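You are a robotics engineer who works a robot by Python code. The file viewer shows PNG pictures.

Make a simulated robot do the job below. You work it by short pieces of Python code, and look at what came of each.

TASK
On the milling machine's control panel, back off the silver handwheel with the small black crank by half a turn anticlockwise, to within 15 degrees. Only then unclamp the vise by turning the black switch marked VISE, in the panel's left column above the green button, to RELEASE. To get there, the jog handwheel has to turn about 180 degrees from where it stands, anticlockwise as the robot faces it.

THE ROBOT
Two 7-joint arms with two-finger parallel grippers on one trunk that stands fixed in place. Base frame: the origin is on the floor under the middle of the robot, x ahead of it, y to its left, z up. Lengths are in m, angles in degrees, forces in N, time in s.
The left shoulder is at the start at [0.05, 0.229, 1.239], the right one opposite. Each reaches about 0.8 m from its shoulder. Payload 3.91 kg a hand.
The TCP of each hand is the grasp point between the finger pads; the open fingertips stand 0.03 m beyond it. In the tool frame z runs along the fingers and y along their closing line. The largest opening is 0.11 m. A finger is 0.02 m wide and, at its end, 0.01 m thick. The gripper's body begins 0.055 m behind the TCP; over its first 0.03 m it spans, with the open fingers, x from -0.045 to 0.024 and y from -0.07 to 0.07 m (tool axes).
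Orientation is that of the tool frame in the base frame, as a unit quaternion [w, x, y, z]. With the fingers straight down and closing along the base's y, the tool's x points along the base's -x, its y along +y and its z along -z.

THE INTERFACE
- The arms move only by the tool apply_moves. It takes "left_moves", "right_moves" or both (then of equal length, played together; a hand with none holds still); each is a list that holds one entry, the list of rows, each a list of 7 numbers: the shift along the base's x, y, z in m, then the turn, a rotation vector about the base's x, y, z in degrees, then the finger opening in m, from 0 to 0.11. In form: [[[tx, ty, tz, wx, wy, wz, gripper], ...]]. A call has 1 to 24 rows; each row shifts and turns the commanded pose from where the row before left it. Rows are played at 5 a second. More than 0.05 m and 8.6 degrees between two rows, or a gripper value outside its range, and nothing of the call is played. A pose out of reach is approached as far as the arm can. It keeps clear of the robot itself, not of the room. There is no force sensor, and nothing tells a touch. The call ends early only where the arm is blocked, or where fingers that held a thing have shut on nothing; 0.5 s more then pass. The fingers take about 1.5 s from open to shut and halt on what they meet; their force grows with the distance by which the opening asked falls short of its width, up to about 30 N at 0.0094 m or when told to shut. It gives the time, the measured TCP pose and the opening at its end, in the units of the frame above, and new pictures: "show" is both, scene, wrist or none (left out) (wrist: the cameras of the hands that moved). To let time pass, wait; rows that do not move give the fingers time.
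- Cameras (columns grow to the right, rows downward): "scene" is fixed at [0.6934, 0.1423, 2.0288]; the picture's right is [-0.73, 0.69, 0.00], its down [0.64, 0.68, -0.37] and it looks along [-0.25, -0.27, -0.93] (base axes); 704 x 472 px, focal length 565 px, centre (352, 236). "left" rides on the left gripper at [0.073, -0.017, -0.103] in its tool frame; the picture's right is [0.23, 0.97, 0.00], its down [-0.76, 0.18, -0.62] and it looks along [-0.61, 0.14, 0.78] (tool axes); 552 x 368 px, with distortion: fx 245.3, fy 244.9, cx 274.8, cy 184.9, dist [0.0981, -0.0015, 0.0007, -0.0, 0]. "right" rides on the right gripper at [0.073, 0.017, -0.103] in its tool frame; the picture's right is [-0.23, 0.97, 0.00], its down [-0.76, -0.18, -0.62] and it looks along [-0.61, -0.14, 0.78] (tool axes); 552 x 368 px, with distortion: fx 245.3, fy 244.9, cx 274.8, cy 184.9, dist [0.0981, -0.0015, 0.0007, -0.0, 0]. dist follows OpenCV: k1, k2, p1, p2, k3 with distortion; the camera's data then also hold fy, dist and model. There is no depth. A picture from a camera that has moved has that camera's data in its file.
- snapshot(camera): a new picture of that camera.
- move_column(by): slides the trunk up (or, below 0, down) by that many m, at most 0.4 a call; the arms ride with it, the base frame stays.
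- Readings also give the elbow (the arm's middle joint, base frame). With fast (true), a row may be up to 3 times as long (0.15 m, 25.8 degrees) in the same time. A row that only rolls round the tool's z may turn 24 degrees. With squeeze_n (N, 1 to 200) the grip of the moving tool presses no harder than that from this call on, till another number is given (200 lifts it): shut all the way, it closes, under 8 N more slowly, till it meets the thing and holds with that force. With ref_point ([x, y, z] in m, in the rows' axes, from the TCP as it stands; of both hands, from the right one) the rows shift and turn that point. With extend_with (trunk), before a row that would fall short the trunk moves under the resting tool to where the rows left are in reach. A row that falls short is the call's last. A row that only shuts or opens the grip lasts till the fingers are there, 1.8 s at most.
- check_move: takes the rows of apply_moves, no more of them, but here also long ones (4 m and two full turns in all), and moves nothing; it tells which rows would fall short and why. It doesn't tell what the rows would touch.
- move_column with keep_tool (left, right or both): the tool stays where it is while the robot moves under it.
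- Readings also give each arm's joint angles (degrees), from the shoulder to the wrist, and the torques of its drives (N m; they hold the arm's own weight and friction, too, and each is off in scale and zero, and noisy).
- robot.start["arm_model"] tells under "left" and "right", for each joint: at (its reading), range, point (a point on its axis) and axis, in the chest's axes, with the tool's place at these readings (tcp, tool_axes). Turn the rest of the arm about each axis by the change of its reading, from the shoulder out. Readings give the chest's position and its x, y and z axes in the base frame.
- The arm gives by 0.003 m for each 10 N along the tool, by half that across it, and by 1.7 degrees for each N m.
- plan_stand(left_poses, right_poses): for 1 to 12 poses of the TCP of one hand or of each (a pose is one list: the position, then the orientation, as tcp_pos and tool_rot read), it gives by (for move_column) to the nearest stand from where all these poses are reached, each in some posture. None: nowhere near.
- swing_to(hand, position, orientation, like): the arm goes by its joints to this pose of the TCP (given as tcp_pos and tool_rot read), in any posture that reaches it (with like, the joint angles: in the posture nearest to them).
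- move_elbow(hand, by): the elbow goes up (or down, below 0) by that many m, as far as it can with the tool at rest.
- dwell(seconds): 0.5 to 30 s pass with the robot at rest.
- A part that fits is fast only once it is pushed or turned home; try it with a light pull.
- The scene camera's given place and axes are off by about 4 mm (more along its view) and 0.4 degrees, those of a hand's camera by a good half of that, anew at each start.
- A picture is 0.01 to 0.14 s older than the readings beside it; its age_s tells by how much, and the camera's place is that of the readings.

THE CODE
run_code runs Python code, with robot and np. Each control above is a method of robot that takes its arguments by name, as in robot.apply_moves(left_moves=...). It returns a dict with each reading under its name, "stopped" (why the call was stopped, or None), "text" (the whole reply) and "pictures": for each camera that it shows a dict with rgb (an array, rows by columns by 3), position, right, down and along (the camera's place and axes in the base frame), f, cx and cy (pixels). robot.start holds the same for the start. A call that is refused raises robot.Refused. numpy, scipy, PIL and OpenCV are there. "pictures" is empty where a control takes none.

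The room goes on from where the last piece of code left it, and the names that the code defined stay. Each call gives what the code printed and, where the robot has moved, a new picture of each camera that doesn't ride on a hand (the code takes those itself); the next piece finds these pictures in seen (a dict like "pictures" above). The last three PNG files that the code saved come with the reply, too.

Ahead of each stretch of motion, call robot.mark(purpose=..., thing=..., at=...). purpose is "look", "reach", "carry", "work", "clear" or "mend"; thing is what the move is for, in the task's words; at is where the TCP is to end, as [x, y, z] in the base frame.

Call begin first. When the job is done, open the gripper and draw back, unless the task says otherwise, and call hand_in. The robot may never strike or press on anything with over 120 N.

Request:
begin()

```text
The code runs in /workdir/runs/start0.
time_s: 0.0
left_tcp_pos: [0.2836, 0.051, 1.4953]
left_tool_rot: [0.001, 0.0, 1.0, -0.001]
left_opening: 0.11
left_joint angles: [168.2, 8.8, -118.9, 65.8, -16.1, 115.2, -126.5]
left_joint torques: [5.43, 2.24, 1.04, -4.68, 0.18, 0.04, 0.01]
left_elbow: [0.1226, 0.2592, 1.5394]
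right_tcp_pos: [0.3416, -0.2382, 1.411]
right_tool_rot: [0.001, 0.0, 1.0, -0.001]
right_opening: 0.1099
right_joint angles: [-10.4, 144.3, 46.3, 88.6, -33.7, 107.9, -143.0]
right_joint torques: [6.43, 3.6, 3.24, -4.13, 0.04, 0.1, 0.07]
right_elbow: [0.1107, -0.3959, 1.4933]
trunk travel left (down, up): [-0.459, 0.044]
chest position: [-0.0002, -0.0001, 1.2399]
chest axes: [[1.0, -0.0002, 0.0], [0.0002, 1.0, 0.0], [0.0, 0.0, 1.0]]
at 0 s; pictures: scene
```

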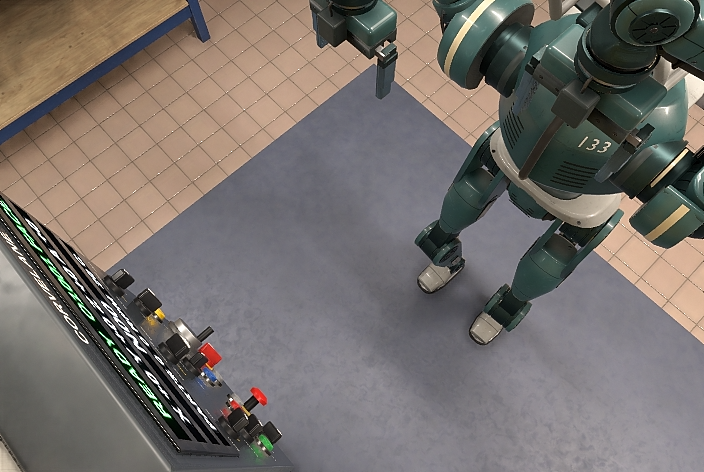

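```python
from PIL import Image
import json
print({k:v for k,v in robot.start.items() if k not in('pictures','text')})
def save(p,name,scale=2,crop=None):
    im=Image.fromarray(p['rgb'])
    if crop: im=im.crop(crop)
    im=im.resize((int(im.width*scale),int(im.height*scale)),Image.LANCZOS); im.save(name)
P={}
for c in ['scene','left','right']:
    r=robot.snapshot(camera=c)
    p=r['pictures'][c]; P[c]=p
    print(c,{k:v for k,v in p.items() if k!='rgb'})
save(P['scene'],'s.png',4,(80,240,320,472));save(P['left'],'l.png');save(P['right'],'r.png')
```

```text
{'stopped': None, 'time_s': 0.0, 'left_tcp_pos': [0.2836, 0.051, 1.4953], 'left_tool_rot': [0.001, 0.0, 1.0, -0.001], 'left_opening': 0.11, 'left_joint angles': [168.2, 8.8, -118.9, 65.8, -16.1, 115.2, -126.5], 'left_joint torques': [5.43, 2.24, 1.04, -4.68, 0.18, 0.04, 0.01], 'left_elbow': [0.1226, 0.2592, 1.5394], 'right_tcp_pos': [0.3416, -0.2382, 1.411], 'right_tool_rot': [0.001, 0.0, 1.0, -0.001], 'right_opening': 0.1099, 'right_joint angles': [-10.4, 144.3, 46.3, 88.6, -33.7, 107.9, -143.0], 'right_joint torques': [6.43, 3.6, 3.24, -4.13, 0.04, 0.1, 0.07], 'right_elbow': [0.1107, -0.3959, 1.4933], 'trunk travel left (down, up)': [-0.459, 0.044], 'chest position': [-0.0002, -0.0001, 1.2399], 'chest axes': [[1.0, -0.0002, 0.0], [0.0002, 1.0, 0.0], [0.0, 0.0, 1.0]], 'arm_model': {'left': {'at': [168.24, 8.81, -118.89, 65.77, -16.09, 115.16, -126.55], 'range': [[-66.0, 170.0], [-23.0, 147.0], [-147.0, 147.0], [2.0, 144.0], [-164.0, 164.0], [-115.0, 115.0], [-172.0, 172.0]], 'point': [[0.05, 0.1646, 0.0], [0.05, 0.229, 0.0], [0.0687, 0.2432, 0.09], [0.1225, 0.2592, 0.3006], [0.1738, 0.1994, 0.3589], [0.2837, 0.0512, 0.446], [0.2838, 0.0511, 0.391]], 'axis': [[0.0, -1.0, 0.0], [-0.979, 0.0, 0.2039], [-0.2014, -0.1531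, -0.9675], [0.8421, 0.4775, -0.2509], [-0.539, 0.7261, -0.4269], [0.8031, 0.5959, -0.0002], [-0.001, 0.0017, 1.0]], 'slides': [False, False, False, False, False, False, False], 'tcp': [0.2839, 0.0509, 0.256], 'tool_axes': [[-1.0, -0.0005, -0.001], [-0.0005, 1.0, -0.0017], [0.001, -0.0017, -1.0]]}, 'right': {'at': [-10.42, 144.32, 46.29, 88.61, -33.68, 107.93, -142.99], 'range': [[-66.0, 170.0], [-23.0, 147.0], [-147.0, 147.0], [2.0, 144.0], [-164.0, 164.0], [-115.0, 115.0], [-172.0, 172.0]], 'point': [[0.05, -0.1646, 0.0], [0.05, -0.229, 0.0], [0.0637, -0.2832, 0.0743], [0.1107, -0.3981, 0.2534], [0.1861, -0.355, 0.2989], [0.341, -0.2382, 0.362], [0.3411, -0.2381, 0.307]], 'axis': [[0.0, -1.0, 0.0], [-0.9835, 0.0, 0.1809], [0.1469, -0.5832, 0.7989], [-0.638, 0.5613, 0.5271], [0.7592, 0.5729, 0.3089], [-0.6022, 0.7983, -0.0004], [0.0012, 0.0004, -1.0]], 'slides': [False, False, False, False, False, False, False], 'tcp': [0.3412, -0.2381, 0.172], 'tool_axes': [[-1.0, -0.0004, -0.0012], [-0.0004, 1.0, 0.0004], [0.0012, 0.0004, -1.0]]}}}
scene {'position': array([0.6934, 0.1423, 2.0288]), 'right': array([-0.7284,  0.6851,  0.    ]), 'down': array([ 0.6361,  0.6763, -0.3714]), 'along': array([-0.2544, -0.2705, -0.9285]), 'f': 565.3, 'cx': 352.0, 'cy': 236.0, 'age_s': 0.029}
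left {'position': array([0.2098, 0.0341, 1.5982]), 'right': array([-0.2275,  0.9738, -0.0021]), 'down': array([0.7611, 0.1791, 0.6235]), 'along': array([ 0.6075,  0.1403, -0.7818]), 'f': 245.3, 'cx': 274.8, 'cy': 184.9, 'fy': 244.9, 'dist': array([ 0.0981, -0.0015,  0.0007, -0.    ,  0.    ]), 'model': 'radial', 'age_s': 0.019}
right {'position': array([ 0.2674, -0.2209,  1.5141]), 'right': array([2.263e-01, 9.741e-01, 2.000e-04]), 'down': array([ 0.7608, -0.1769,  0.6244]), 'along': array([ 0.6082, -0.1411, -0.7811]), 'f': 245.3, 'cx': 274.8, 'cy': 184.9, 'fy': 244.9, 'dist': array([ 0.0981, -0.0015,  0.0007, -0.    ,  0.    ]), 'model': 'radial', 'age_s': 0.046}
at 0 s; pictures: s.png, l.png, r.png
```

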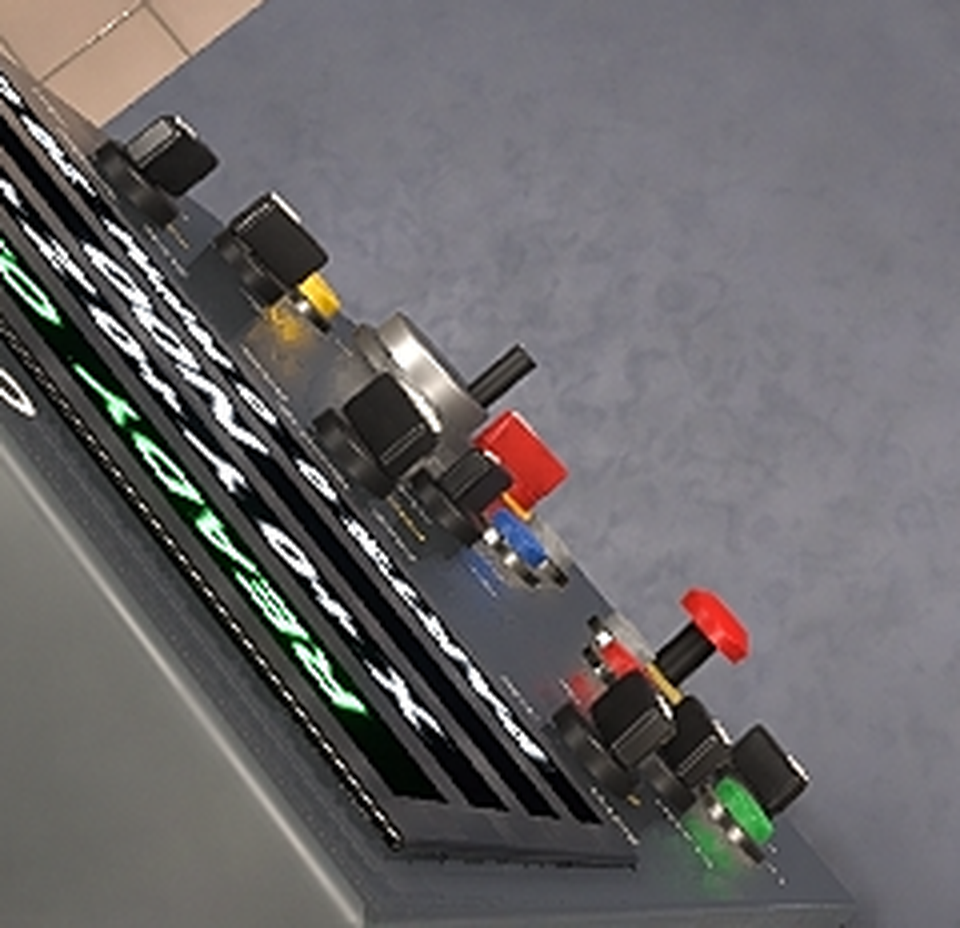

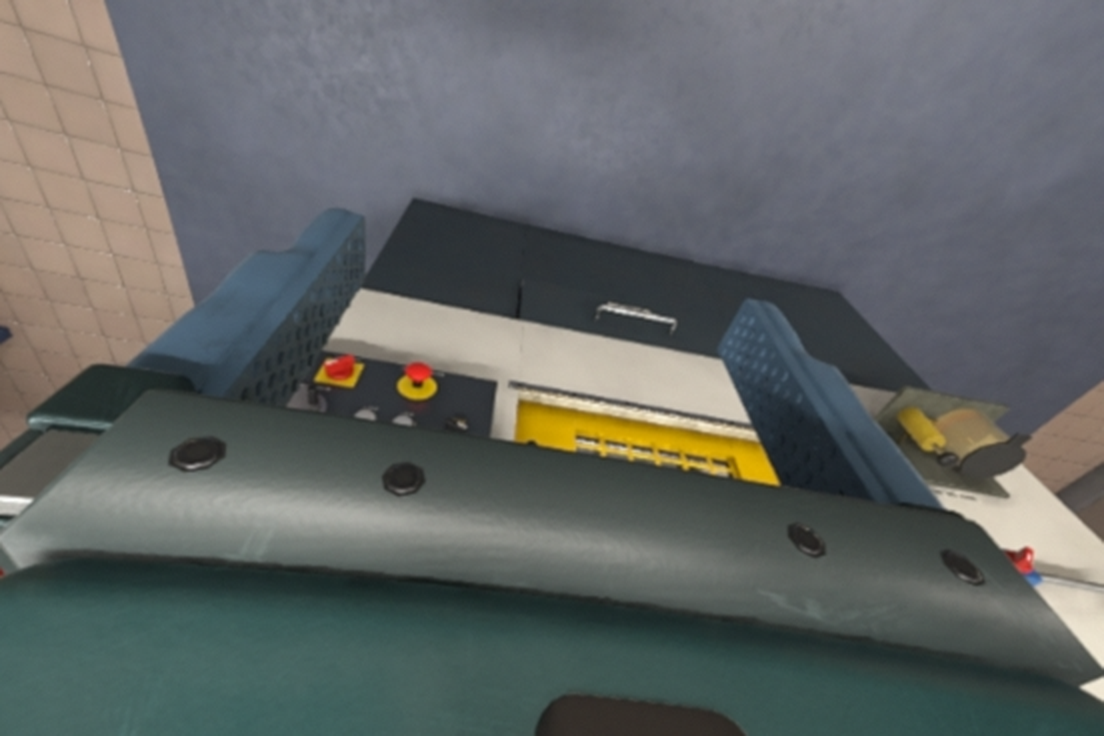

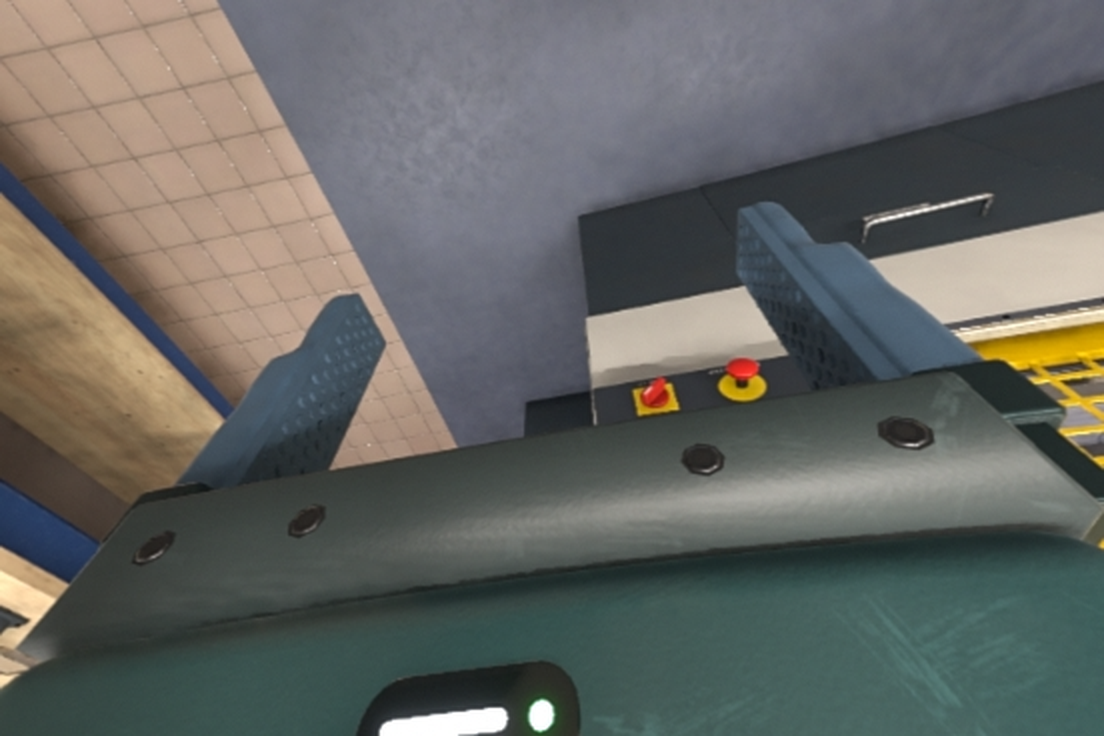

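```python
import cv2
from scipy.spatial.transform import Rotation as Rot
np.set_printoptions(precision=4,suppress=True)
def Kd(p):
    K=np.array([[p['f'],0,p['cx']],[0,p.get('fy',p['f']),p['cy']],[0,0,1.]])
    return K,np.array(p.get('dist',np.zeros(5)),float)
def CR(p): return np.array([p['right'],p['down'],p['along']]).T
def ray(p,u,v):
    K,d=Kd(p)
    x=cv2.undistortPoints(np.array([[[u,v]]],float),K,d)[0,0]
    r=CR(p)@np.array([x[0],x[1],1]); return np.array(p['position']),r/np.linalg.norm(r)
def proj(p,X):
    K,d=Kd(p); X=np.atleast_2d(X)
    Xc=(X-np.array(p['position']))@CR(p)
    return cv2.projectPoints(Xc,np.zeros(3),np.zeros(3),K,d)[0][:,0]
def tri(rs):
    A=np.zeros((3,3));b=np.zeros(3)
    for o,d in rs:
        M=np.eye(3)-np.outer(d,d);A+=M;b+=M@o
    X=np.linalg.solve(A,b)
    return X,[np.linalg.norm(np.cross(X-o,d)) for o,d in rs]
def onx(p,u,v,x):
    o,d=ray(p,u,v); return o+d*(x-o[0])/d[0]
S=P['scene']
print(tri([ray(S,259.3,396),ray(P['left'],209,186),ray(P['right'],371,184)]))
print(tri([ray(S,80+535/4,240+450/4),ray(P['left'],170,182),ray(P['right'],327.5,194)]))
for n,(u,v) in dict(crank=(525,355),crankbase=(478,395),wheel=(440,370),green=(745,805),sw1=(640,710),sw2=(700,735),sw3=(780,765)).items():
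    o,d=ray(S,80+u/4,240+v/4); print(n,d,[o+d*(z-o[2])/d[2] for z in (1.1,1.2,1.3)])
```

```text
(array([ 0.7407, -0.0572,  0.9794]), [np.float64(0.005261712681936181), np.float64(0.0033095525259981286), np.float64(0.002484863181130748)])
(array([ 0.7518, -0.1754,  0.9788]), [np.float64(0.0055251293175862005), np.float64(0.0036480559010313397), np.float64(0.00271725654241655)])
crank [ 0.03   -0.3163 -0.9482] [array([ 0.7228, -0.1676,  1.1   ]), array([ 0.7196, -0.1342,  1.2   ]), array([ 0.7165, -0.1009,  1.3   ])]
crankbase [ 0.0549 -0.3161 -0.9471] [array([ 0.7472, -0.1677,  1.1   ]), array([ 0.7414, -0.1343,  1.2   ]), array([ 0.7356, -0.1009,  1.3   ])]
wheel [ 0.0597 -0.3333 -0.9409] [array([ 0.7523, -0.1867,  1.1   ]), array([ 0.746 , -0.1513,  1.2   ]), array([ 0.7396, -0.1159,  1.3   ])]
green [ 0.081  -0.1199 -0.9895] [array([0.7694, 0.0297, 1.1   ]), array([0.7612, 0.0419, 1.2   ]), array([0.7531, 0.054 , 1.3   ])]
sw1 [ 0.0881 -0.1769 -0.9803] [array([ 0.7769, -0.0253,  1.1   ]), array([ 0.7679, -0.0073,  1.2   ]), array([0.7589, 0.0108, 1.3   ])]
sw2 [ 0.0767 -0.1531 -0.9852] [array([ 0.7657, -0.002 ,  1.1   ]), array([0.7579, 0.0135, 1.2   ]), array([0.7501, 0.0291, 1.3   ])]
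sw3 [ 0.0605 -0.1221 -0.9907] [array([0.7501, 0.0278, 1.1   ]), array([0.744 , 0.0402, 1.2   ]), array([0.7379, 0.0525, 1.3   ])]
at 0 s; pictures: none, as the robot has not moved
```

```python
def q2R(q): return Rot.from_quat([q[1],q[2],q[3],q[0]])
def R2q(R):
    q=R.as_quat(); return [q[3],q[0],q[1],q[2]]
AM=robot.start['arm_model']
def fk(hand,j,chest=np.array([0,0,1.2399])):
    m=AM[hand]; R=Rot.identity(); t=np.zeros(3); pts=[]
    for i in range(7):
        a=np.array(m['axis'][i]); a=a/np.linalg.norm(a); p=np.array(m['point'][i])
        pts.append(R.apply(p)+t+chest)
        Ri=Rot.from_rotvec(a*np.radians(j[i]-m['at'][i]))
        t=R.apply(p-Ri.apply(p))+t; R=R*Ri
    return R.apply(m['tcp'])+t+chest, R*Rot.from_matrix(np.array(m['tool_axes']).T), pts
def rows_to(p0,R0,p1,R1,g0,g1=None,n=None,ease=False):
    if g1 is None: g1=g0
    d=np.array(p1)-np.array(p0); w=np.degrees((R1*R0.inv()).as_rotvec())
    if n is None: n=int(max(1,np.ceil(np.linalg.norm(d)/0.04),np.ceil(np.linalg.norm(w)/7.5)))
    s=np.linspace(0,1,n+1)
    if ease: s=0.5*s+0.5*(3*s**2-2*s**3)
    return [[*map(float,d*(s[i+1]-s[i])),*map(float,w*(s[i+1]-s[i])),float(g0+(g1-g0)*s[i+1])] for i in range(n)]
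Rdown=q2R([0,0,1,0])
Rf=Rot.from_rotvec([0,-np.pi/2,0])*Rdown
print(Rf.as_matrix())
def Rroll(a): return Rot.from_rotvec([-np.radians(a),0,0])*Rf   # a: anticlockwise as the robot sees it
st=robot.start
p0=np.array(st['right_tcp_pos']);R0=q2R(st['right_tool_rot'])
rows=rows_to(p0,R0,[0.58,-0.17,1.08],Rf,0.11)
print(len(rows)); print(robot.check_move(right_moves=[rows])['text'])
print(robot.check_move(right_moves=[rows+[[0.13,0,0,0,0,0,.11],[0,0,0,-90,0,0,.11],[0,0,0,-90,0,0,.11]]])['text'])
from scipy.optimize import least_squares
def ik(hand,p,R,j0,chest=np.array([0,0,1.2399])):
    lo,hi=np.array(AM[hand]['range']).T
    j0=np.clip(j0,lo+.1,hi-.1)
    def f(j):
        pp,RR,_=fk(hand,j,chest)
        return np.r_[(pp-p)*1000,np.degrees((RR*R.inv()).as_rotvec())*5,(j-j0)*0.02]
    s=least_squares(f,j0,bounds=(lo,hi)); return s.x,np.linalg.norm(s.fun[:6])
j=np.array(st['right_joint angles']);p=p0.copy();R=R0
for r in rows:
    p=p+r[:3];R=Rot.from_rotvec(np.radians(r[3:6]))*R
    j,e=ik('right',p,R,j); print(j.round(0),round(e,2))
```

```text
[[-0.  0.  1.]
 [ 0.  1.  0.]
 [-1.  0. -0.]]
12
right hand would fall short: row 10, 11, 12 (row 10: joint 2, 5 at its end (1 is at the shoulder); short by 0.013 m and 3.0 degrees; another posture of the arm reaches the last pose; with extend_with the robot looks for a place from which the rows are in reach)
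right hand would fall short: row 10, 11, 12, 13, 14, 15 (row 10: joint 2, 5 at its end (1 is at the shoulder); short by 0.013 m and 3.0 degrees; another posture of the arm reaches the last pose; with extend_with the robot looks for a place from which the rows are in reach)
[ -10.  142.   46.   96.  -39.   98. -141.] 0.0
[ -10.  140.   45.  103.  -46.   87. -138.] 0.0
[ -11.  138.   43.  110.  -53.   77. -133.] 0.0
[ -12.  138.   41.  116.  -63.   66. -127.] 0.0
[ -13.  138.   38.  122.  -75.   57. -117.] 0.0
[ -18.  139.   36.  126.  -93.   50. -103.] 0.01
[ -26.  139.   37.  129. -115.   50.  -87.] 0.01
[ -36.  139.   39.  130. -137.   55.  -73.] 0.01
[ -47.  140.   39.  129. -155.   62.  -63.] 0.0
[ -53.  147.   37.  125. -164.   67.  -53.] 14.76
[ -61.  147.   45.  120. -164.   72.  -58.] 53.48
[ -66.  147.   49.  115. -164.   72.  -61.] 96.16
at 0 s; pictures: scene
```

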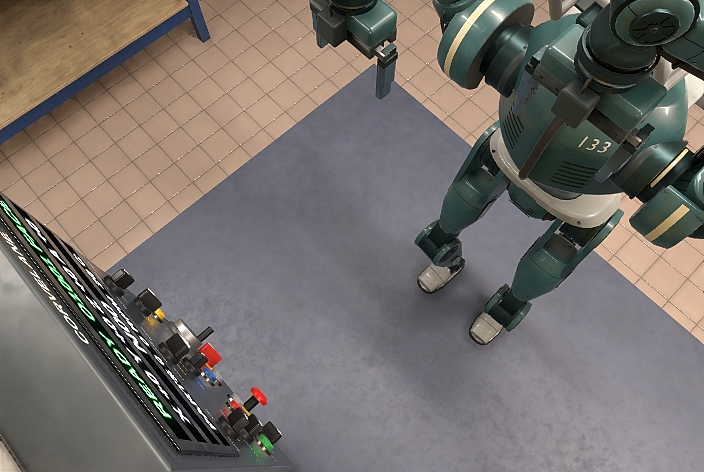

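```python
rng=np.random.default_rng(0)
lo,hi=np.array(AM['right']['range']).T
sols=[]
for k in range(40):
    j,e=ik('right',np.array([0.58,-0.17,1.08]),Rf,rng.uniform(lo,hi))
    if e<0.5:
        j2,e2=ik('right',np.array([0.72,-0.18,1.1]),Rf,j)
        sols.append((np.abs(j-st['right_joint angles'])[:6].max(),j,fk('right',j)[2][3],j2,e2))
for s in sorted(sols,key=lambda s:s[0]): print(round(s[0]),s[1].round(0),s[2].round(2),s[3].round(0),round(s[4],1))
j=sols[0][1].copy(); a=fk('right',j)[1]; j[6]+=10; print(np.degrees((fk('right',j)[1]*a.inv()).as_rotvec()))
```

```text
145 [ 11.  -0. -11. 111. -20. -34.  18.] [ 0.13 -0.22  0.94] [ 36.  -1.  -8.  77. -17. -25.  20.] 0.0
153 [ 20.  23. -31. 111. -31. -45.  55.] [ 0.17 -0.34  0.97] [ 42.  15. -31.  77. -27. -31.  55.] 0.0
163 [ 35.  37. -52. 111. -32. -56.  77.] [ 0.21 -0.4   1.04] [ 52.  25. -52.  77. -28. -38.  77.] 0.0
164 [ 36.  38. -54. 111. -32. -56.  78.] [ 0.21 -0.41  1.04] [ 52.  26. -53.  77. -28. -38.  78.] 0.0
167 [ 10. -23.   6. 111.   3. -30. -26.] [ 0.12 -0.11  0.96] [ 37. -17.  13.  77.   2. -22. -23.] 0.0
170 [ 48.  43. -70. 111. -30. -62.  89.] [ 0.23 -0.43  1.09] [ 61.  30. -68.  77. -26. -42.  90.] 0.0
175 [ 62.  45. -86. 111. -28. -67.  99.] [ 0.26 -0.43  1.13] [ 70.  32. -84.  77. -24. -46. 102.] 0.0
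176 [ 65.  45. -90. 111. -27. -68. 101.] [ 0.26 -0.43  1.14] [ 72.  32. -87.  77. -23. -47. 104.] 0.0
178 [ 71.  45. -97. 111. -26. -70. 105.] [ 0.27 -0.43  1.16] [ 76.  32. -94.  77. -22. -48. 109.] 0.0
179 [  75.   44. -103.  111.  -25.  -71.  108.] [ 0.28 -0.43  1.18] [  80.   32. -100.   77.  -20.  -49.  112.] 0.0
181 [  31.   35.  -47.  111.  148.   53. -107.] [ 0.2  -0.39  1.02] [  49.   24.  -48.   77.  152.   37. -107.] 0.0
181 [  25.   29.  -39.  111.  148.   49. -115.] [ 0.18 -0.37  1.  ] [  45.   20.  -39.   77.  152.   34. -115.] 0.0
183 [  20.   22.  -30.  111.  149.   45. -126.] [ 0.16 -0.34  0.97] [  42.   15.  -31.   77.  153.   31. -125.] 0.0
183 [ 47.  43. -68. 111. 149.  61. -92.] [ 0.23 -0.43  1.08] [ 60.  30. -67.  77. 154.  42. -91.] 0.0
184 [  17.   16.  -24.  111.  151.   41. -134.] [ 0.15 -0.31  0.96] [  40.   11.  -25.   77.  155.   29. -134.] 0.0
187 [  98.   35. -132.  111.  -16.  -79.  128.] [ 0.31 -0.39  1.26] [  96.   25. -129.   77.  -13.  -54.  133.] 0.0
187 [ 68.  45. -94. 111. 153.  69. -76.] [ 0.27 -0.43  1.15] [ 75.  32. -92.  77. 158.  47. -73.] 0.0
191 [  12.    4.  -14.  111.  157.   35. -154.] [ 0.13 -0.25  0.94] [  37.    3.  -13.   77.  160.   26. -152.] 0.0
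192 [  12.    3.  -13.  111.  158.   35. -156.] [ 0.13 -0.24  0.94] [  37.    2.  -11.   77.  161.   25. -154.] 0.0
198 [  99.   35. -133.  111.  164.   79.  -51.] [ 0.31 -0.39  1.27] [  90.   29. -117.   77.  164.   52.  -55.] 0.0
[10.      0.0005  0.0009]
at 0 s; pictures: none, as the robot has not moved
```

```python
js=np.array(st['right_joint angles'])
for roll,like in [(0,[20,23,-31,111,-31,-45,55]),(0,[35,37,-52,111,-32,-56,77]),(30,[35,37,-52,111,-32,-56,47])]:
    jt,e=ik('right',np.array([0.58,-0.16,1.09]),Rroll(roll),np.array(like,float))
    print(roll,jt.round(0),e)
    for s in np.linspace(0,1,11):
        p,R,pts=fk('right',js+(jt-js)*s); print('  ',p.round(3),R.apply([0,0,1]).round(2),pts[3].round(2))
```

```text
0 [ 22.  22. -32. 111. -31. -47.  54.] 0.0005590656126571793
   [ 0.341 -0.238  1.412] [ 0.  0. -1.] [ 0.11 -0.4   1.49]
   [ 0.38  -0.279  1.394] [ 0.18  0.31 -0.93] [ 0.09 -0.45  1.45]
   [ 0.417 -0.318  1.374] [ 0.38  0.54 -0.76] [ 0.08 -0.49  1.4 ]
   [ 0.453 -0.354  1.349] [ 0.55  0.66 -0.51] [ 0.07 -0.52  1.34]
   [ 0.487 -0.383  1.315] [ 0.7   0.67 -0.25] [ 0.07 -0.54  1.27]
   [ 0.518 -0.399  1.273] [ 0.81  0.59 -0.02] [ 0.07 -0.54  1.21]
   [ 0.546 -0.396  1.225] [0.89 0.44 0.14] [ 0.09 -0.52  1.14]
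   [ 0.57  -0.37   1.176] [0.94 0.27 0.21] [ 0.1  -0.49  1.08]
   [ 0.586 -0.32   1.133] [0.97 0.13 0.2 ] [ 0.13 -0.45  1.03]
   [ 0.591 -0.248  1.102] [0.99 0.03 0.12] [ 0.15 -0.4   1.  ]
   [ 0.58 -0.16  1.09] [1. 0. 0.] [ 0.17 -0.33  0.97]
0 [ 36.  36. -53. 111. -31. -57.  75.] 0.0005723534252760766
   [ 0.341 -0.238  1.412] [ 0.  0. -1.] [ 0.11 -0.4   1.49]
   [ 0.382 -0.28   1.396] [ 0.2   0.29 -0.94] [ 0.09 -0.45  1.46]
   [ 0.421 -0.323  1.378] [ 0.42  0.49 -0.77] [ 0.07 -0.49  1.41]
   [ 0.459 -0.363  1.354] [ 0.6   0.59 -0.54] [ 0.06 -0.51  1.36]
   [ 0.494 -0.395  1.32 ] [ 0.75  0.59 -0.29] [ 0.06 -0.53  1.3 ]
   [ 0.527 -0.41   1.278] [ 0.86  0.51 -0.09] [ 0.07 -0.54  1.24]
   [ 0.556 -0.405  1.229] [0.92 0.38 0.06] [ 0.09 -0.53  1.19]
   [ 0.581 -0.374  1.18 ] [0.96 0.24 0.12] [ 0.11 -0.51  1.13]
   [ 0.596 -0.319  1.138] [0.98 0.12 0.12] [ 0.14 -0.48  1.09]
   [ 0.597 -0.245  1.107] [1.   0.04 0.07] [ 0.18 -0.45  1.06]
   [ 0.58 -0.16  1.09] [1. 0. 0.] [ 0.21 -0.4   1.04]
30 [ 36.  36. -53. 111. -31. -57.  45.] 0.0005709953035601277
   [ 0.341 -0.238  1.412] [ 0.  0. -1.] [ 0.11 -0.4   1.49]
   [ 0.382 -0.28   1.396] [ 0.2   0.29 -0.94] [ 0.09 -0.45  1.46]
   [ 0.421 -0.323  1.378] [ 0.42  0.49 -0.77] [ 0.07 -0.49  1.41]
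   [ 0.459 -0.363  1.354] [ 0.6   0.59 -0.54] [ 0.06 -0.51  1.36]
   [ 0.494 -0.395  1.32 ] [ 0.75  0.59 -0.29] [ 0.06 -0.53  1.3 ]
   [ 0.527 -0.41   1.278] [ 0.86  0.51 -0.09] [ 0.07 -0.54  1.24]
   [ 0.556 -0.405  1.229] [0.92 0.38 0.06] [ 0.09 -0.53  1.19]
   [ 0.581 -0.374  1.18 ] [0.96 0.24 0.12] [ 0.11 -0.51  1.13]
   [ 0.596 -0.319  1.138] [0.98 0.12 0.12] [ 0.14 -0.48  1.09]
   [ 0.597 -0.245  1.107] [1.   0.04 0.07] [ 0.18 -0.45  1.06]
   [ 0.58 -0.16  1.09] [1. 0. 0.] [ 0.21 -0.4   1.04]
at 0 s; pictures: none, as the robot has not moved
```

```python
robot.mark(purpose="reach",thing="silver handwheel with the small black crank",at=[0.58,-0.16,1.09])
r=robot.swing_to(hand='right',position=[0.58,-0.16,1.09],orientation=[float(x) for x in R2q(Rf)],like=[22,22,-32,111,-31,-47,54])
print(r['text'])
A=robot.snapshot(camera='right')['pictures']['right']; save(A,'r.png',2.5)
print({k:v for k,v in A.items() if k!='rgb'})
```

```text
time_s: 4.8
left_tcp_pos: [0.2836, 0.051, 1.4954]
left_tool_rot: [0.001, 0.0, 1.0, -0.001]
left_opening: 0.11
left_joint angles: [168.2, 8.8, -118.9, 65.7, -16.1, 115.2, -126.6]
left_joint torques: [5.27, 2.6, 0.99, -4.36, 0.18, -0.09, 0.06]
left_elbow: [0.1226, 0.2592, 1.5394]
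right_tcp_pos: [0.5805, -0.1601, 1.0904]
right_tool_rot: [0.709, 0.0, 0.705, 0.002]
right_opening: 0.1099
right_joint angles: [43.6, 39.7, -62.2, 111.2, -30.1, -60.8, 82.3]
right_joint torques: [11.24, 1.29, 5.17, 3.14, -0.87, 0.17, 0.08]
right_elbow: [0.2307, -0.4138, 1.0667]
trunk travel left (down, up): [-0.459, 0.044]
chest position: [-0.0002, -0.0001, 1.2399]
chest axes: [[1.0, 0.0, 0.0], [0.0, 1.0, 0.0], [0.0, 0.0, 1.0]]
{'position': array([ 0.4766, -0.1432,  1.0164]), 'right': array([-0.0019,  0.9734,  0.2288]), 'down': array([-0.6253, -0.1797,  0.7594]), 'along': array([ 0.7803, -0.1417,  0.609 ]), 'f': 245.3, 'cx': 274.8, 'cy': 184.9, 'fy': 244.9, 'dist': array([ 0.0981, -0.0015,  0.0007, -0.    ,  0.    ]), 'model': 'radial', 'age_s': 0.051}
at 5 s; pictures: scene, r.png
```

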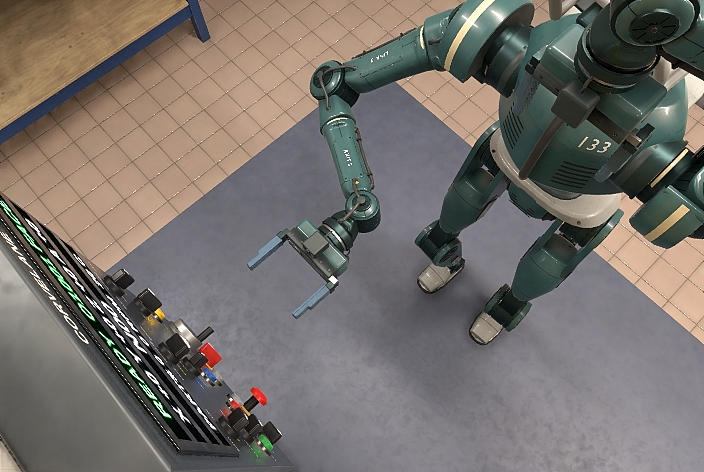

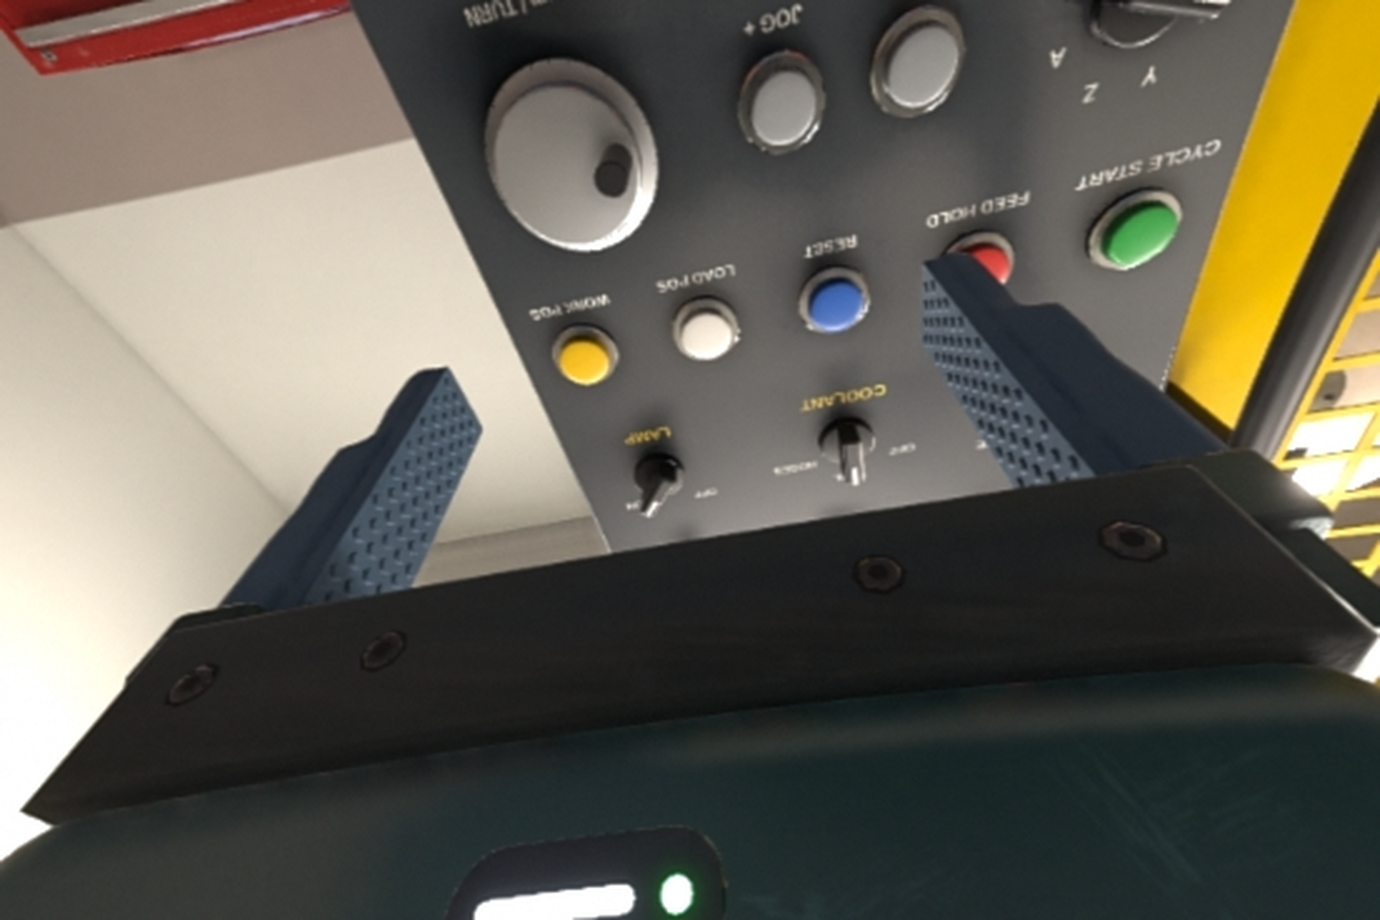

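```python
def avg(cam,n=6):
    ps=[robot.snapshot(camera=cam)['pictures'][cam] for _ in range(n)]
    p=dict(ps[-1]); p['rgb']=np.mean([q['rgb'].astype(float) for q in ps],0).round().astype(np.uint8); return p
def rect(p,x,yc,zc,hw,hh,res,name=None,grid=0.01,gamma=0.8):
    W=int(2*hw/res);H=int(2*hh/res)
    ys=yc+hw-np.arange(W)*res; zs=zc+hh-np.arange(H)*res
    Y,Z=np.meshgrid(ys,zs); X=np.c_[np.full(Y.size,x),Y.ravel(),Z.ravel()]
    Xc=(X-p['position'])@CR(p); K,d=Kd(p)
    a=Xc[:,0]/Xc[:,2];b=Xc[:,1]/Xc[:,2];r2=a*a+b*b;k=1+d[0]*r2+d[1]*r2*r2
    u=K[0,0]*(a*k+2*d[2]*a*b+d[3]*(r2+2*a*a))+K[0,2]; v=K[1,1]*(b*k+d[2]*(r2+2*b*b)+2*d[3]*a*b)+K[1,2]
    im=cv2.remap(p['rgb'],u.reshape(H,W).astype(np.float32),v.reshape(H,W).astype(np.float32),cv2.INTER_CUBIC)
    im=(255*(im/255.)**gamma).astype(np.uint8)
    if grid:
        for y in np.arange(np.ceil((yc-hw)/grid),(yc+hw)/grid)*grid:
            c=int(round((yc+hw-y)/res)); cv2.putText(im,'%.2f'%y,(c-18,12),0,0.4,(0,255,255),1)
            for z in np.arange(np.ceil((zc-hh)/grid),(zc+hh)/grid)*grid:
                rr=int(round((zc+hh-z)/res)); cv2.drawMarker(im,(c,rr),(0,255,255),0,5,1); cv2.putText(im,'%.2f'%z,(0,rr+4),0,0.4,(0,255,255),1)
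    if name: Image.fromarray(im).save(name)
    return im
A=avg('right');S=avg('scene')
sc=lambda u,v:ray(S,80+u/4-.4,240+v/4-.4)
ra=lambda u,v:ray(A,u/2.5-.3,v/2.5-.3)
for n,a,b in [('cranktip',(527,355),(611,179)),('green',(752,803),(1140,234)),('yellow',(324,291),(584,361)),('blue',(524,533),(835,305))]:
    print(n,tri([sc(*a),ra(*b)]))
rect(A,0.78,-0.08,1.2,0.18,0.17,0.0004,'rect.png',0.02)
save(A,'r.png',10,(185,15,275,110)); save(S,'s.png',14,(160,305,230,365))
```

```text
cranktip (array([ 0.7225, -0.1815,  1.0697]), [np.float64(0.0032653718054975146), np.float64(0.0032653718054974565)])
green (array([0.7641, 0.0339, 1.1604]), [np.float64(0.004004721909753298), np.float64(0.0040047219097532364)])
yellow (array([ 0.7613, -0.2279,  1.1573]), [np.float64(0.004174548065056208), np.float64(0.0041745480650562635)])
blue (array([ 0.7634, -0.0987,  1.1589]), [np.float64(0.0033101840013426234), np.float64(0.0033101840013426568)])
at 5 s; pictures: rect.png, r.png, s.png
```

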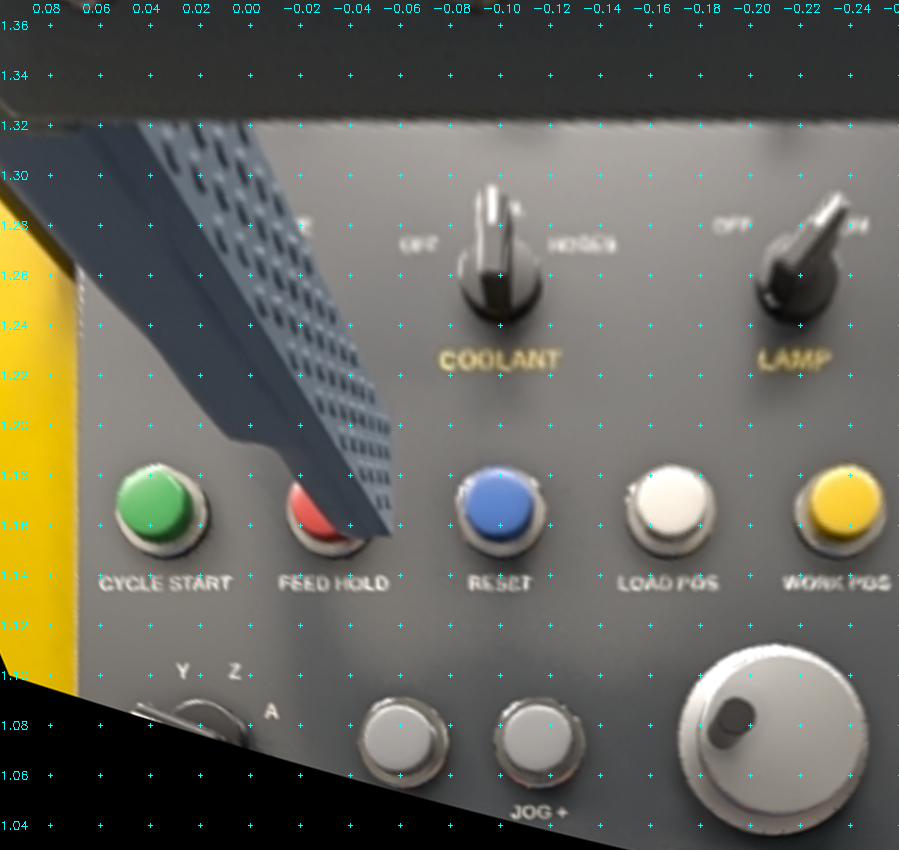

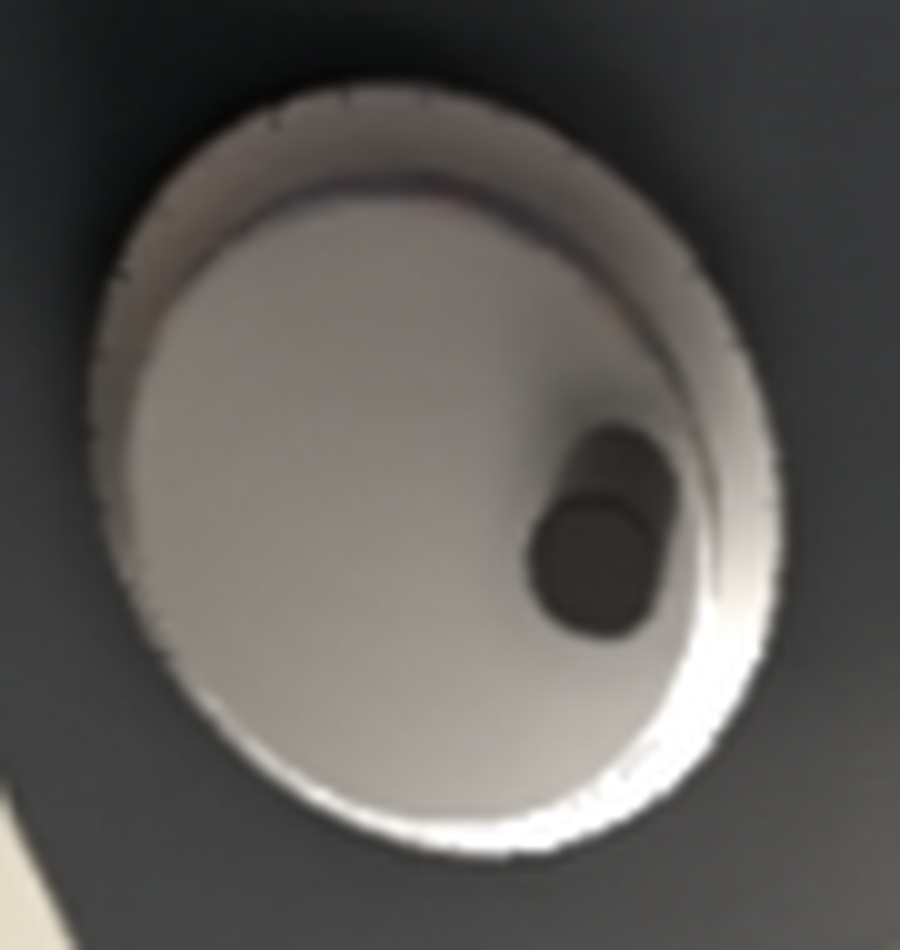

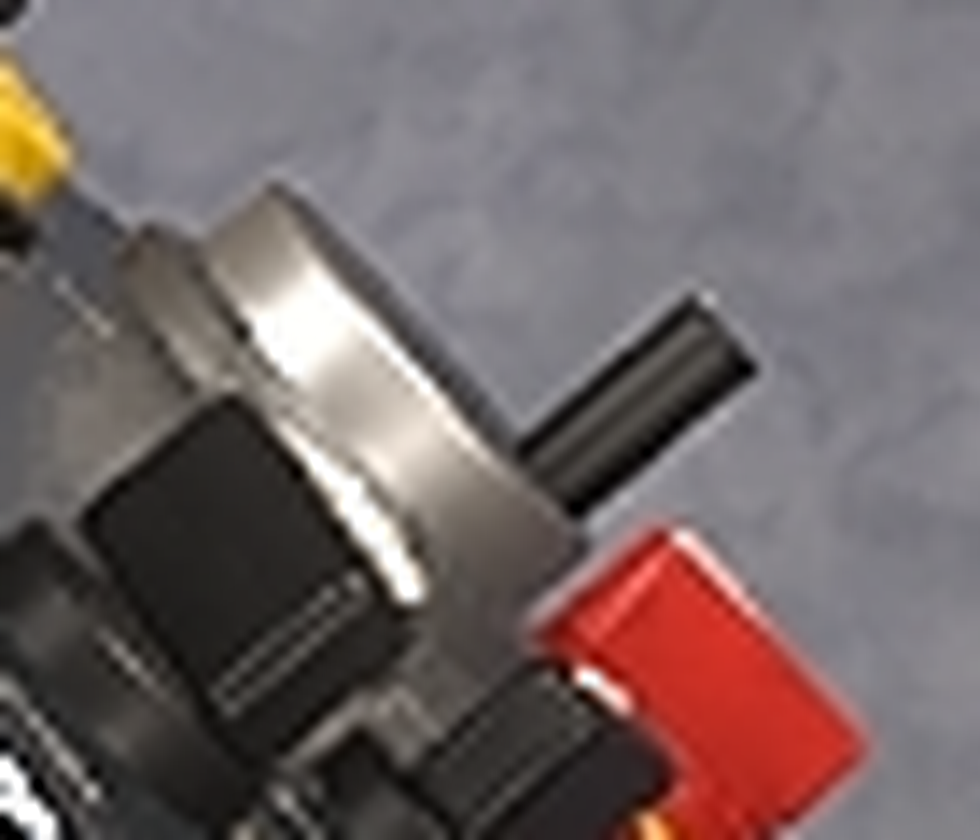

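```python
def pose(r,h='right'): return np.array(r[h+'_tcp_pos']),q2R(r[h+'_tool_rot'])
def tips(r,h='right'):
    p,R=pose(r,h);g=r[h+'_opening']/2
    return np.array([p+R.apply([sx*0.01,sy*(g+t),0.03]) for sy in(-1,1) for t in (0,0.01) for sx in (-1,1)])
def over(p,crop,scale,pts,name,gamma=0.8,sz=7):
    im=Image.fromarray(p['rgb']).crop(crop); im=np.array(im.resize((im.width*scale,im.height*scale),Image.BICUBIC))
    im=(255*(im/255.)**gamma).astype(np.uint8)
    if pts is not None:
      for u,v in proj(p,pts):
        cv2.drawMarker(im,(int(round((u-crop[0]+.5)*scale-.5)),int(round((v-crop[1]+.5)*scale-.5))),(255,0,255),0,sz,1)
    Image.fromarray(im).save(name)
rA=r
over(S,(235,225,345,325),9,tips(rA),'s.png')
over(A,(150,85,420,200),5,tips(rA),'r.png')
print(proj(S,tips(rA)),proj(A,tips(rA)))
```

```text
[[245.5608 265.1357]
 [247.5115 268.8638]
 [241.902  261.1799]
 [243.915  264.9711]
 [287.154  310.1048]
 [288.3692 313.0878]
 [291.0692 314.3377]
 [292.2127 317.248 ]] [[198.8112 174.3561]
 [185.0921 148.8082]
 [184.7256 177.0211]
 [169.8635 151.8237]
 [367.9343 141.1876]
 [368.4527 109.4404]
 [385.7859 137.5648]
 [388.0501 104.9094]]
at 5 s; pictures: s.png, r.png
```

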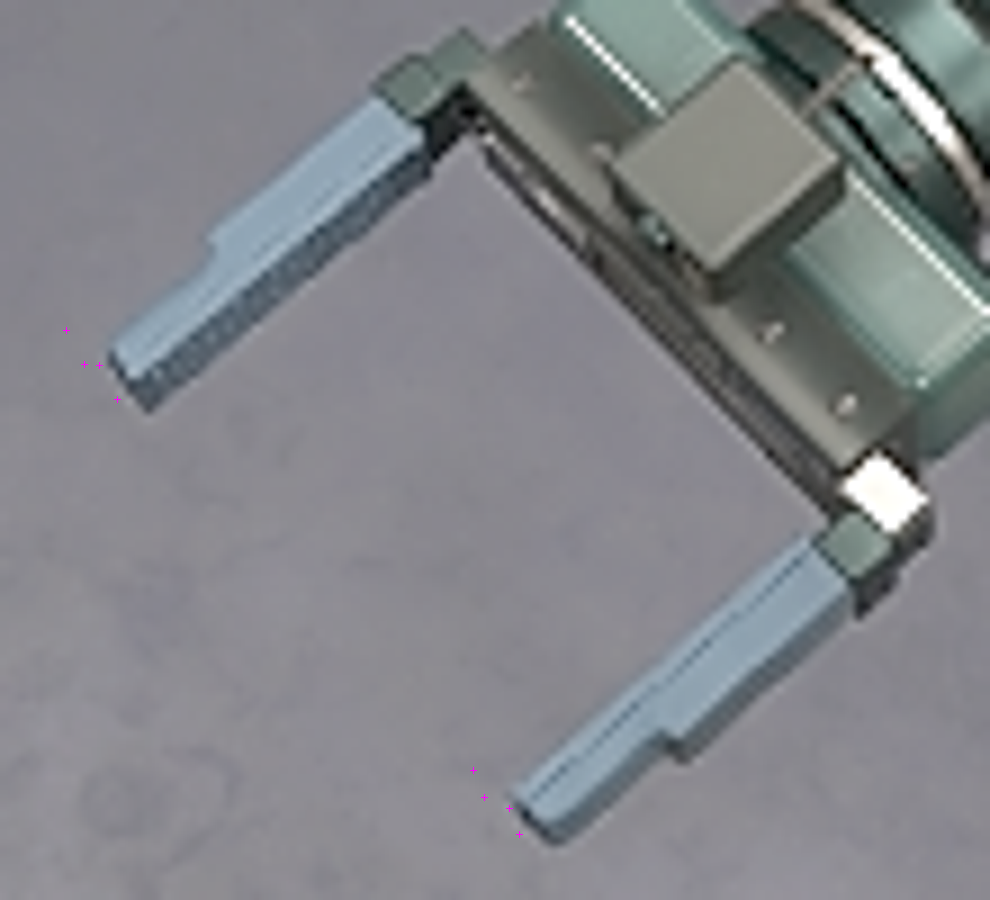

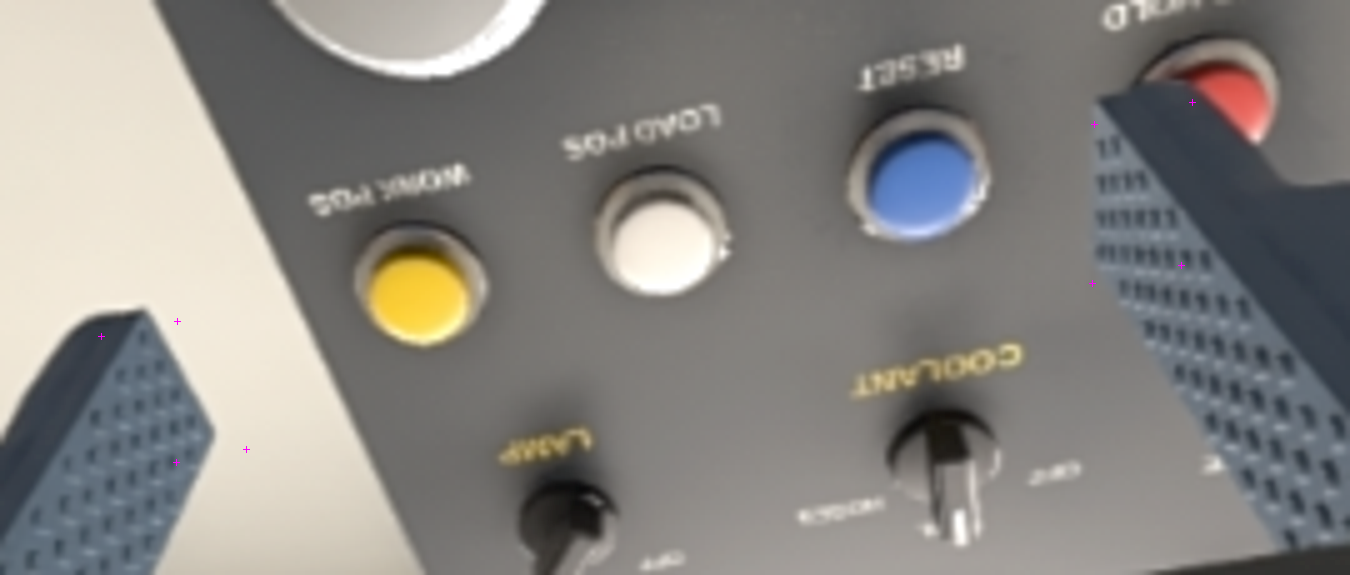

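```python
def cpx(crop,scale,u,v): return (crop[0]+(u+.5)/scale-.5, crop[1]+(v+.5)/scale-.5)
def corr(p,c):
    q=dict(p); M=CR(p); U,_,Vt=np.linalg.svd(M); M=U@Vt
    q['position']=np.array(p['position'])+M@c[:3]; M2=M@Rot.from_rotvec(c[3:]).as_matrix()
    q['right'],q['down'],q['along']=M2.T; return q
T=tips(rA)
known=[('r',A,T[0],cpx((150,85),5,215,435),1.0),('r',A,T[1],cpx((150,85),5,143,308),1.0),('r',A,T[4],cpx((150,85),5,1096,260),1.0),('r',A,T[5],cpx((150,85),5,1098,97),1.0),
 ('s',S,T[0],cpx((235,225),9,130,381),.5),('s',S,T[1],cpx((235,225),9,149,415),.5),('s',S,T[4],cpx((235,225),9,511,790),.5),('s',S,T[7],cpx((235,225),9,555,849),.7)]
obs={}
for n,a,b in [('green',(752,803),(1140,234)),('yellow',(324,291),(584,361)),('blue',(524,533),(835,305))]:
    obs[n]=[('s',S,cpx((80,240),4,*a),.8),('r',A,cpx((0,0),2.5,*b),.6)]
obs['tip']=[('s',S,cpx((160,305),14,730,330),.3),('r',A,cpx((185,15),10,594,567),.3)]
obs['base']=[('s',S,cpx((160,305),14,545,481),.5),('r',A,cpx((185,15),10,621,487),.5)]
obs['estop']=[('s',S,(259.3,396),.8),('r',P['right'],(371,184),.8)]
def BA():
    names=list(obs)
    X0=[tri([ray(p,*uv) for c,p,uv,s in obs[n]])[0] for n in names]
    def f(x):
        C={'s':x[:6],'r':x[6:12]}; X=x[12:].reshape(-1,3)
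        e=[x[:3]/np.array([.004,.004,.007]),x[3:6]/np.radians(.4),x[6:9]/.0025,x[9:12]/np.radians(.25)]
        for c,p,Y,uv,s in known: e.append((proj(corr(p,C[c]),Y)[0]-uv)/s)
        for n,Y in zip(names,X):
            for c,p,uv,s in obs[n]: e.append((proj(corr(p,C[c]),Y)[0]-uv)/s)
        return np.concatenate(e)
    s=least_squares(f,np.r_[np.zeros(12),np.ravel(X0)],x_scale=0.001)
    print('res',s.fun.round(1)); print(s.x[:12])
    X=dict(zip(names,s.x[12:].reshape(-1,3)))
    for n in X: print(n,X[n])
    return s.x[:6],s.x[6:12],X
cS,cR,X=BA()
Ac=corr(A,cR)
rect(Ac,X['base'][0],-0.205,1.073,0.045,0.045,0.0001,'rect.png')
```

```text
res [-0.9 -0.5  0.5  0.  -0.4  0.6  0.5  0.5  2.1 -0.3  0.7  0.2  0.7  0.4
  0.3 -0.9 -0.5  0.6 -0.2 -0.2  0.3  0.2 -0.   0.  -0.4 -0.7 -0.1  0.3
 -0.8 -0.3  0.4  0.  -0.3 -1.2  0.6 -0.5  0.1  0.1 -0.1  0.   0.1  0.1
 -0.1  0.   0.5  0.9 -0.5  0.3  0.2  0.1 -0.2  0.2]
[-0.0035 -0.002   0.0034  0.0003 -0.0031  0.0041  0.0013  0.0011  0.0054
 -0.0011  0.0028  0.001 ]
green [0.765  0.0296 1.164 ]
yellow [ 0.7638 -0.2299  1.1638]
blue [ 0.7651 -0.101   1.1639]
tip [ 0.7247 -0.1835  1.0755]
base [ 0.7526 -0.1835  1.0754]
estop [ 0.7419 -0.0594  0.9817]
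at 5 s; pictures: rect.png
```

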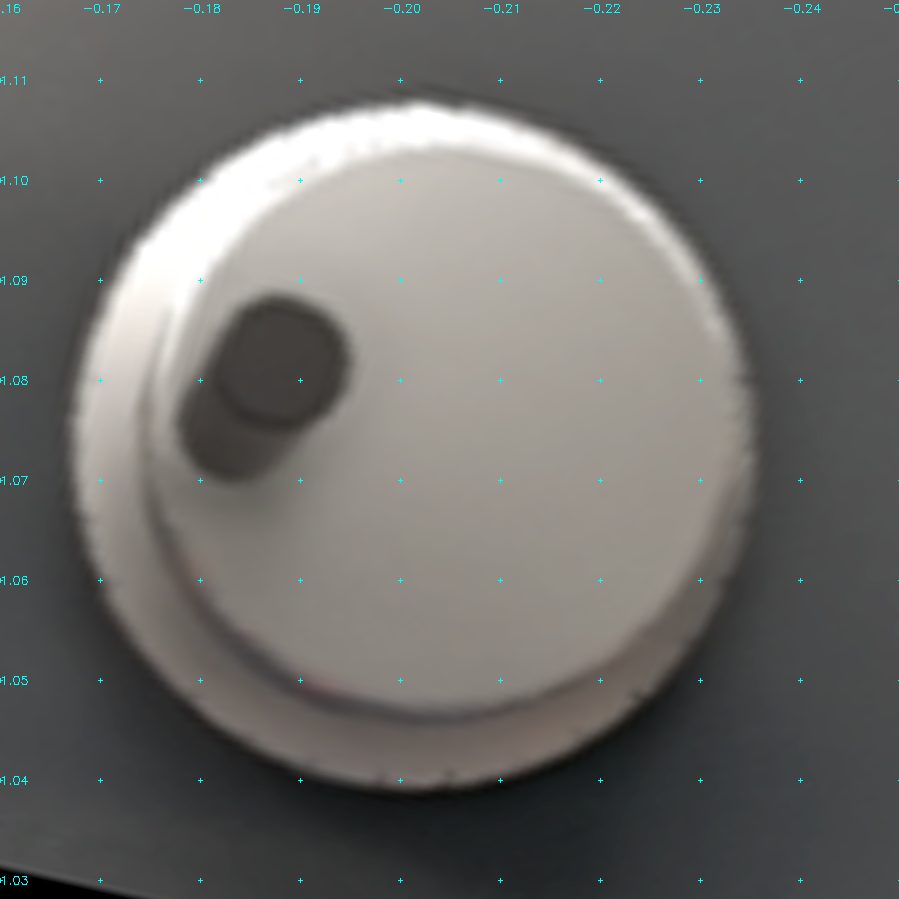

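```python
cmd_p=np.array([0.58,-0.16,1.09]);cmd_R=Rf;cmd_g=0.11
def brief(r):
    p,R=pose(r); print('t',r['time_s'],'stopped',r['stopped'],p,'rot err',np.degrees((R*cmd_R.inv()).as_rotvec()).round(2),'open',r['right_opening'],'\n j',r['right_joint angles'],'\n tq',r['right_joint torques'],r['chest position'])
def go(p,R,g,n=None,ease=True,**k):
    global cmd_p,cmd_R,cmd_g
    rows=rows_to(cmd_p,cmd_R,p,R,cmd_g,g,n,ease)
    r=robot.apply_moves(right_moves=[rows],**k); cmd_p,cmd_R,cmd_g=np.array(p,float),R,g; brief(r); return r
robot.mark(purpose="reach",thing="small black crank of the silver handwheel",at=[0.717,-0.1835,1.0754])
rB=go([0.675,-0.1835,1.0754],Rf,0.045,n=5)
B=avg('right');SB=avg('scene')
over(corr(B,cR),(150,20,400,220),5,np.r_[tips(rB),[X['tip'],X['base']]],'r.png')
over(corr(SB,cS),(160,280,260,370),10,np.r_[tips(rB),[X['tip'],X['base']]],'s.png')
rect(corr(B,cR),X['base'][0],-0.205,1.073,0.045,0.045,0.0001,'rect.png')
```

```text
t 6.1 stopped None [ 0.6751 -0.183   1.0753] rot err [ 0. -0.  0.] open 0.0456 
 j [49.9, 33.3, -61.0, 87.8, -30.5, -45.3, 86.7] 
 tq [14.14, 1.58, 5.76, 3.09, -0.56, 0.09, 0.0] [-0.0, -0.0001, 1.2397]
at 6 s; pictures: scene, r.png, s.png, rect.png
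```

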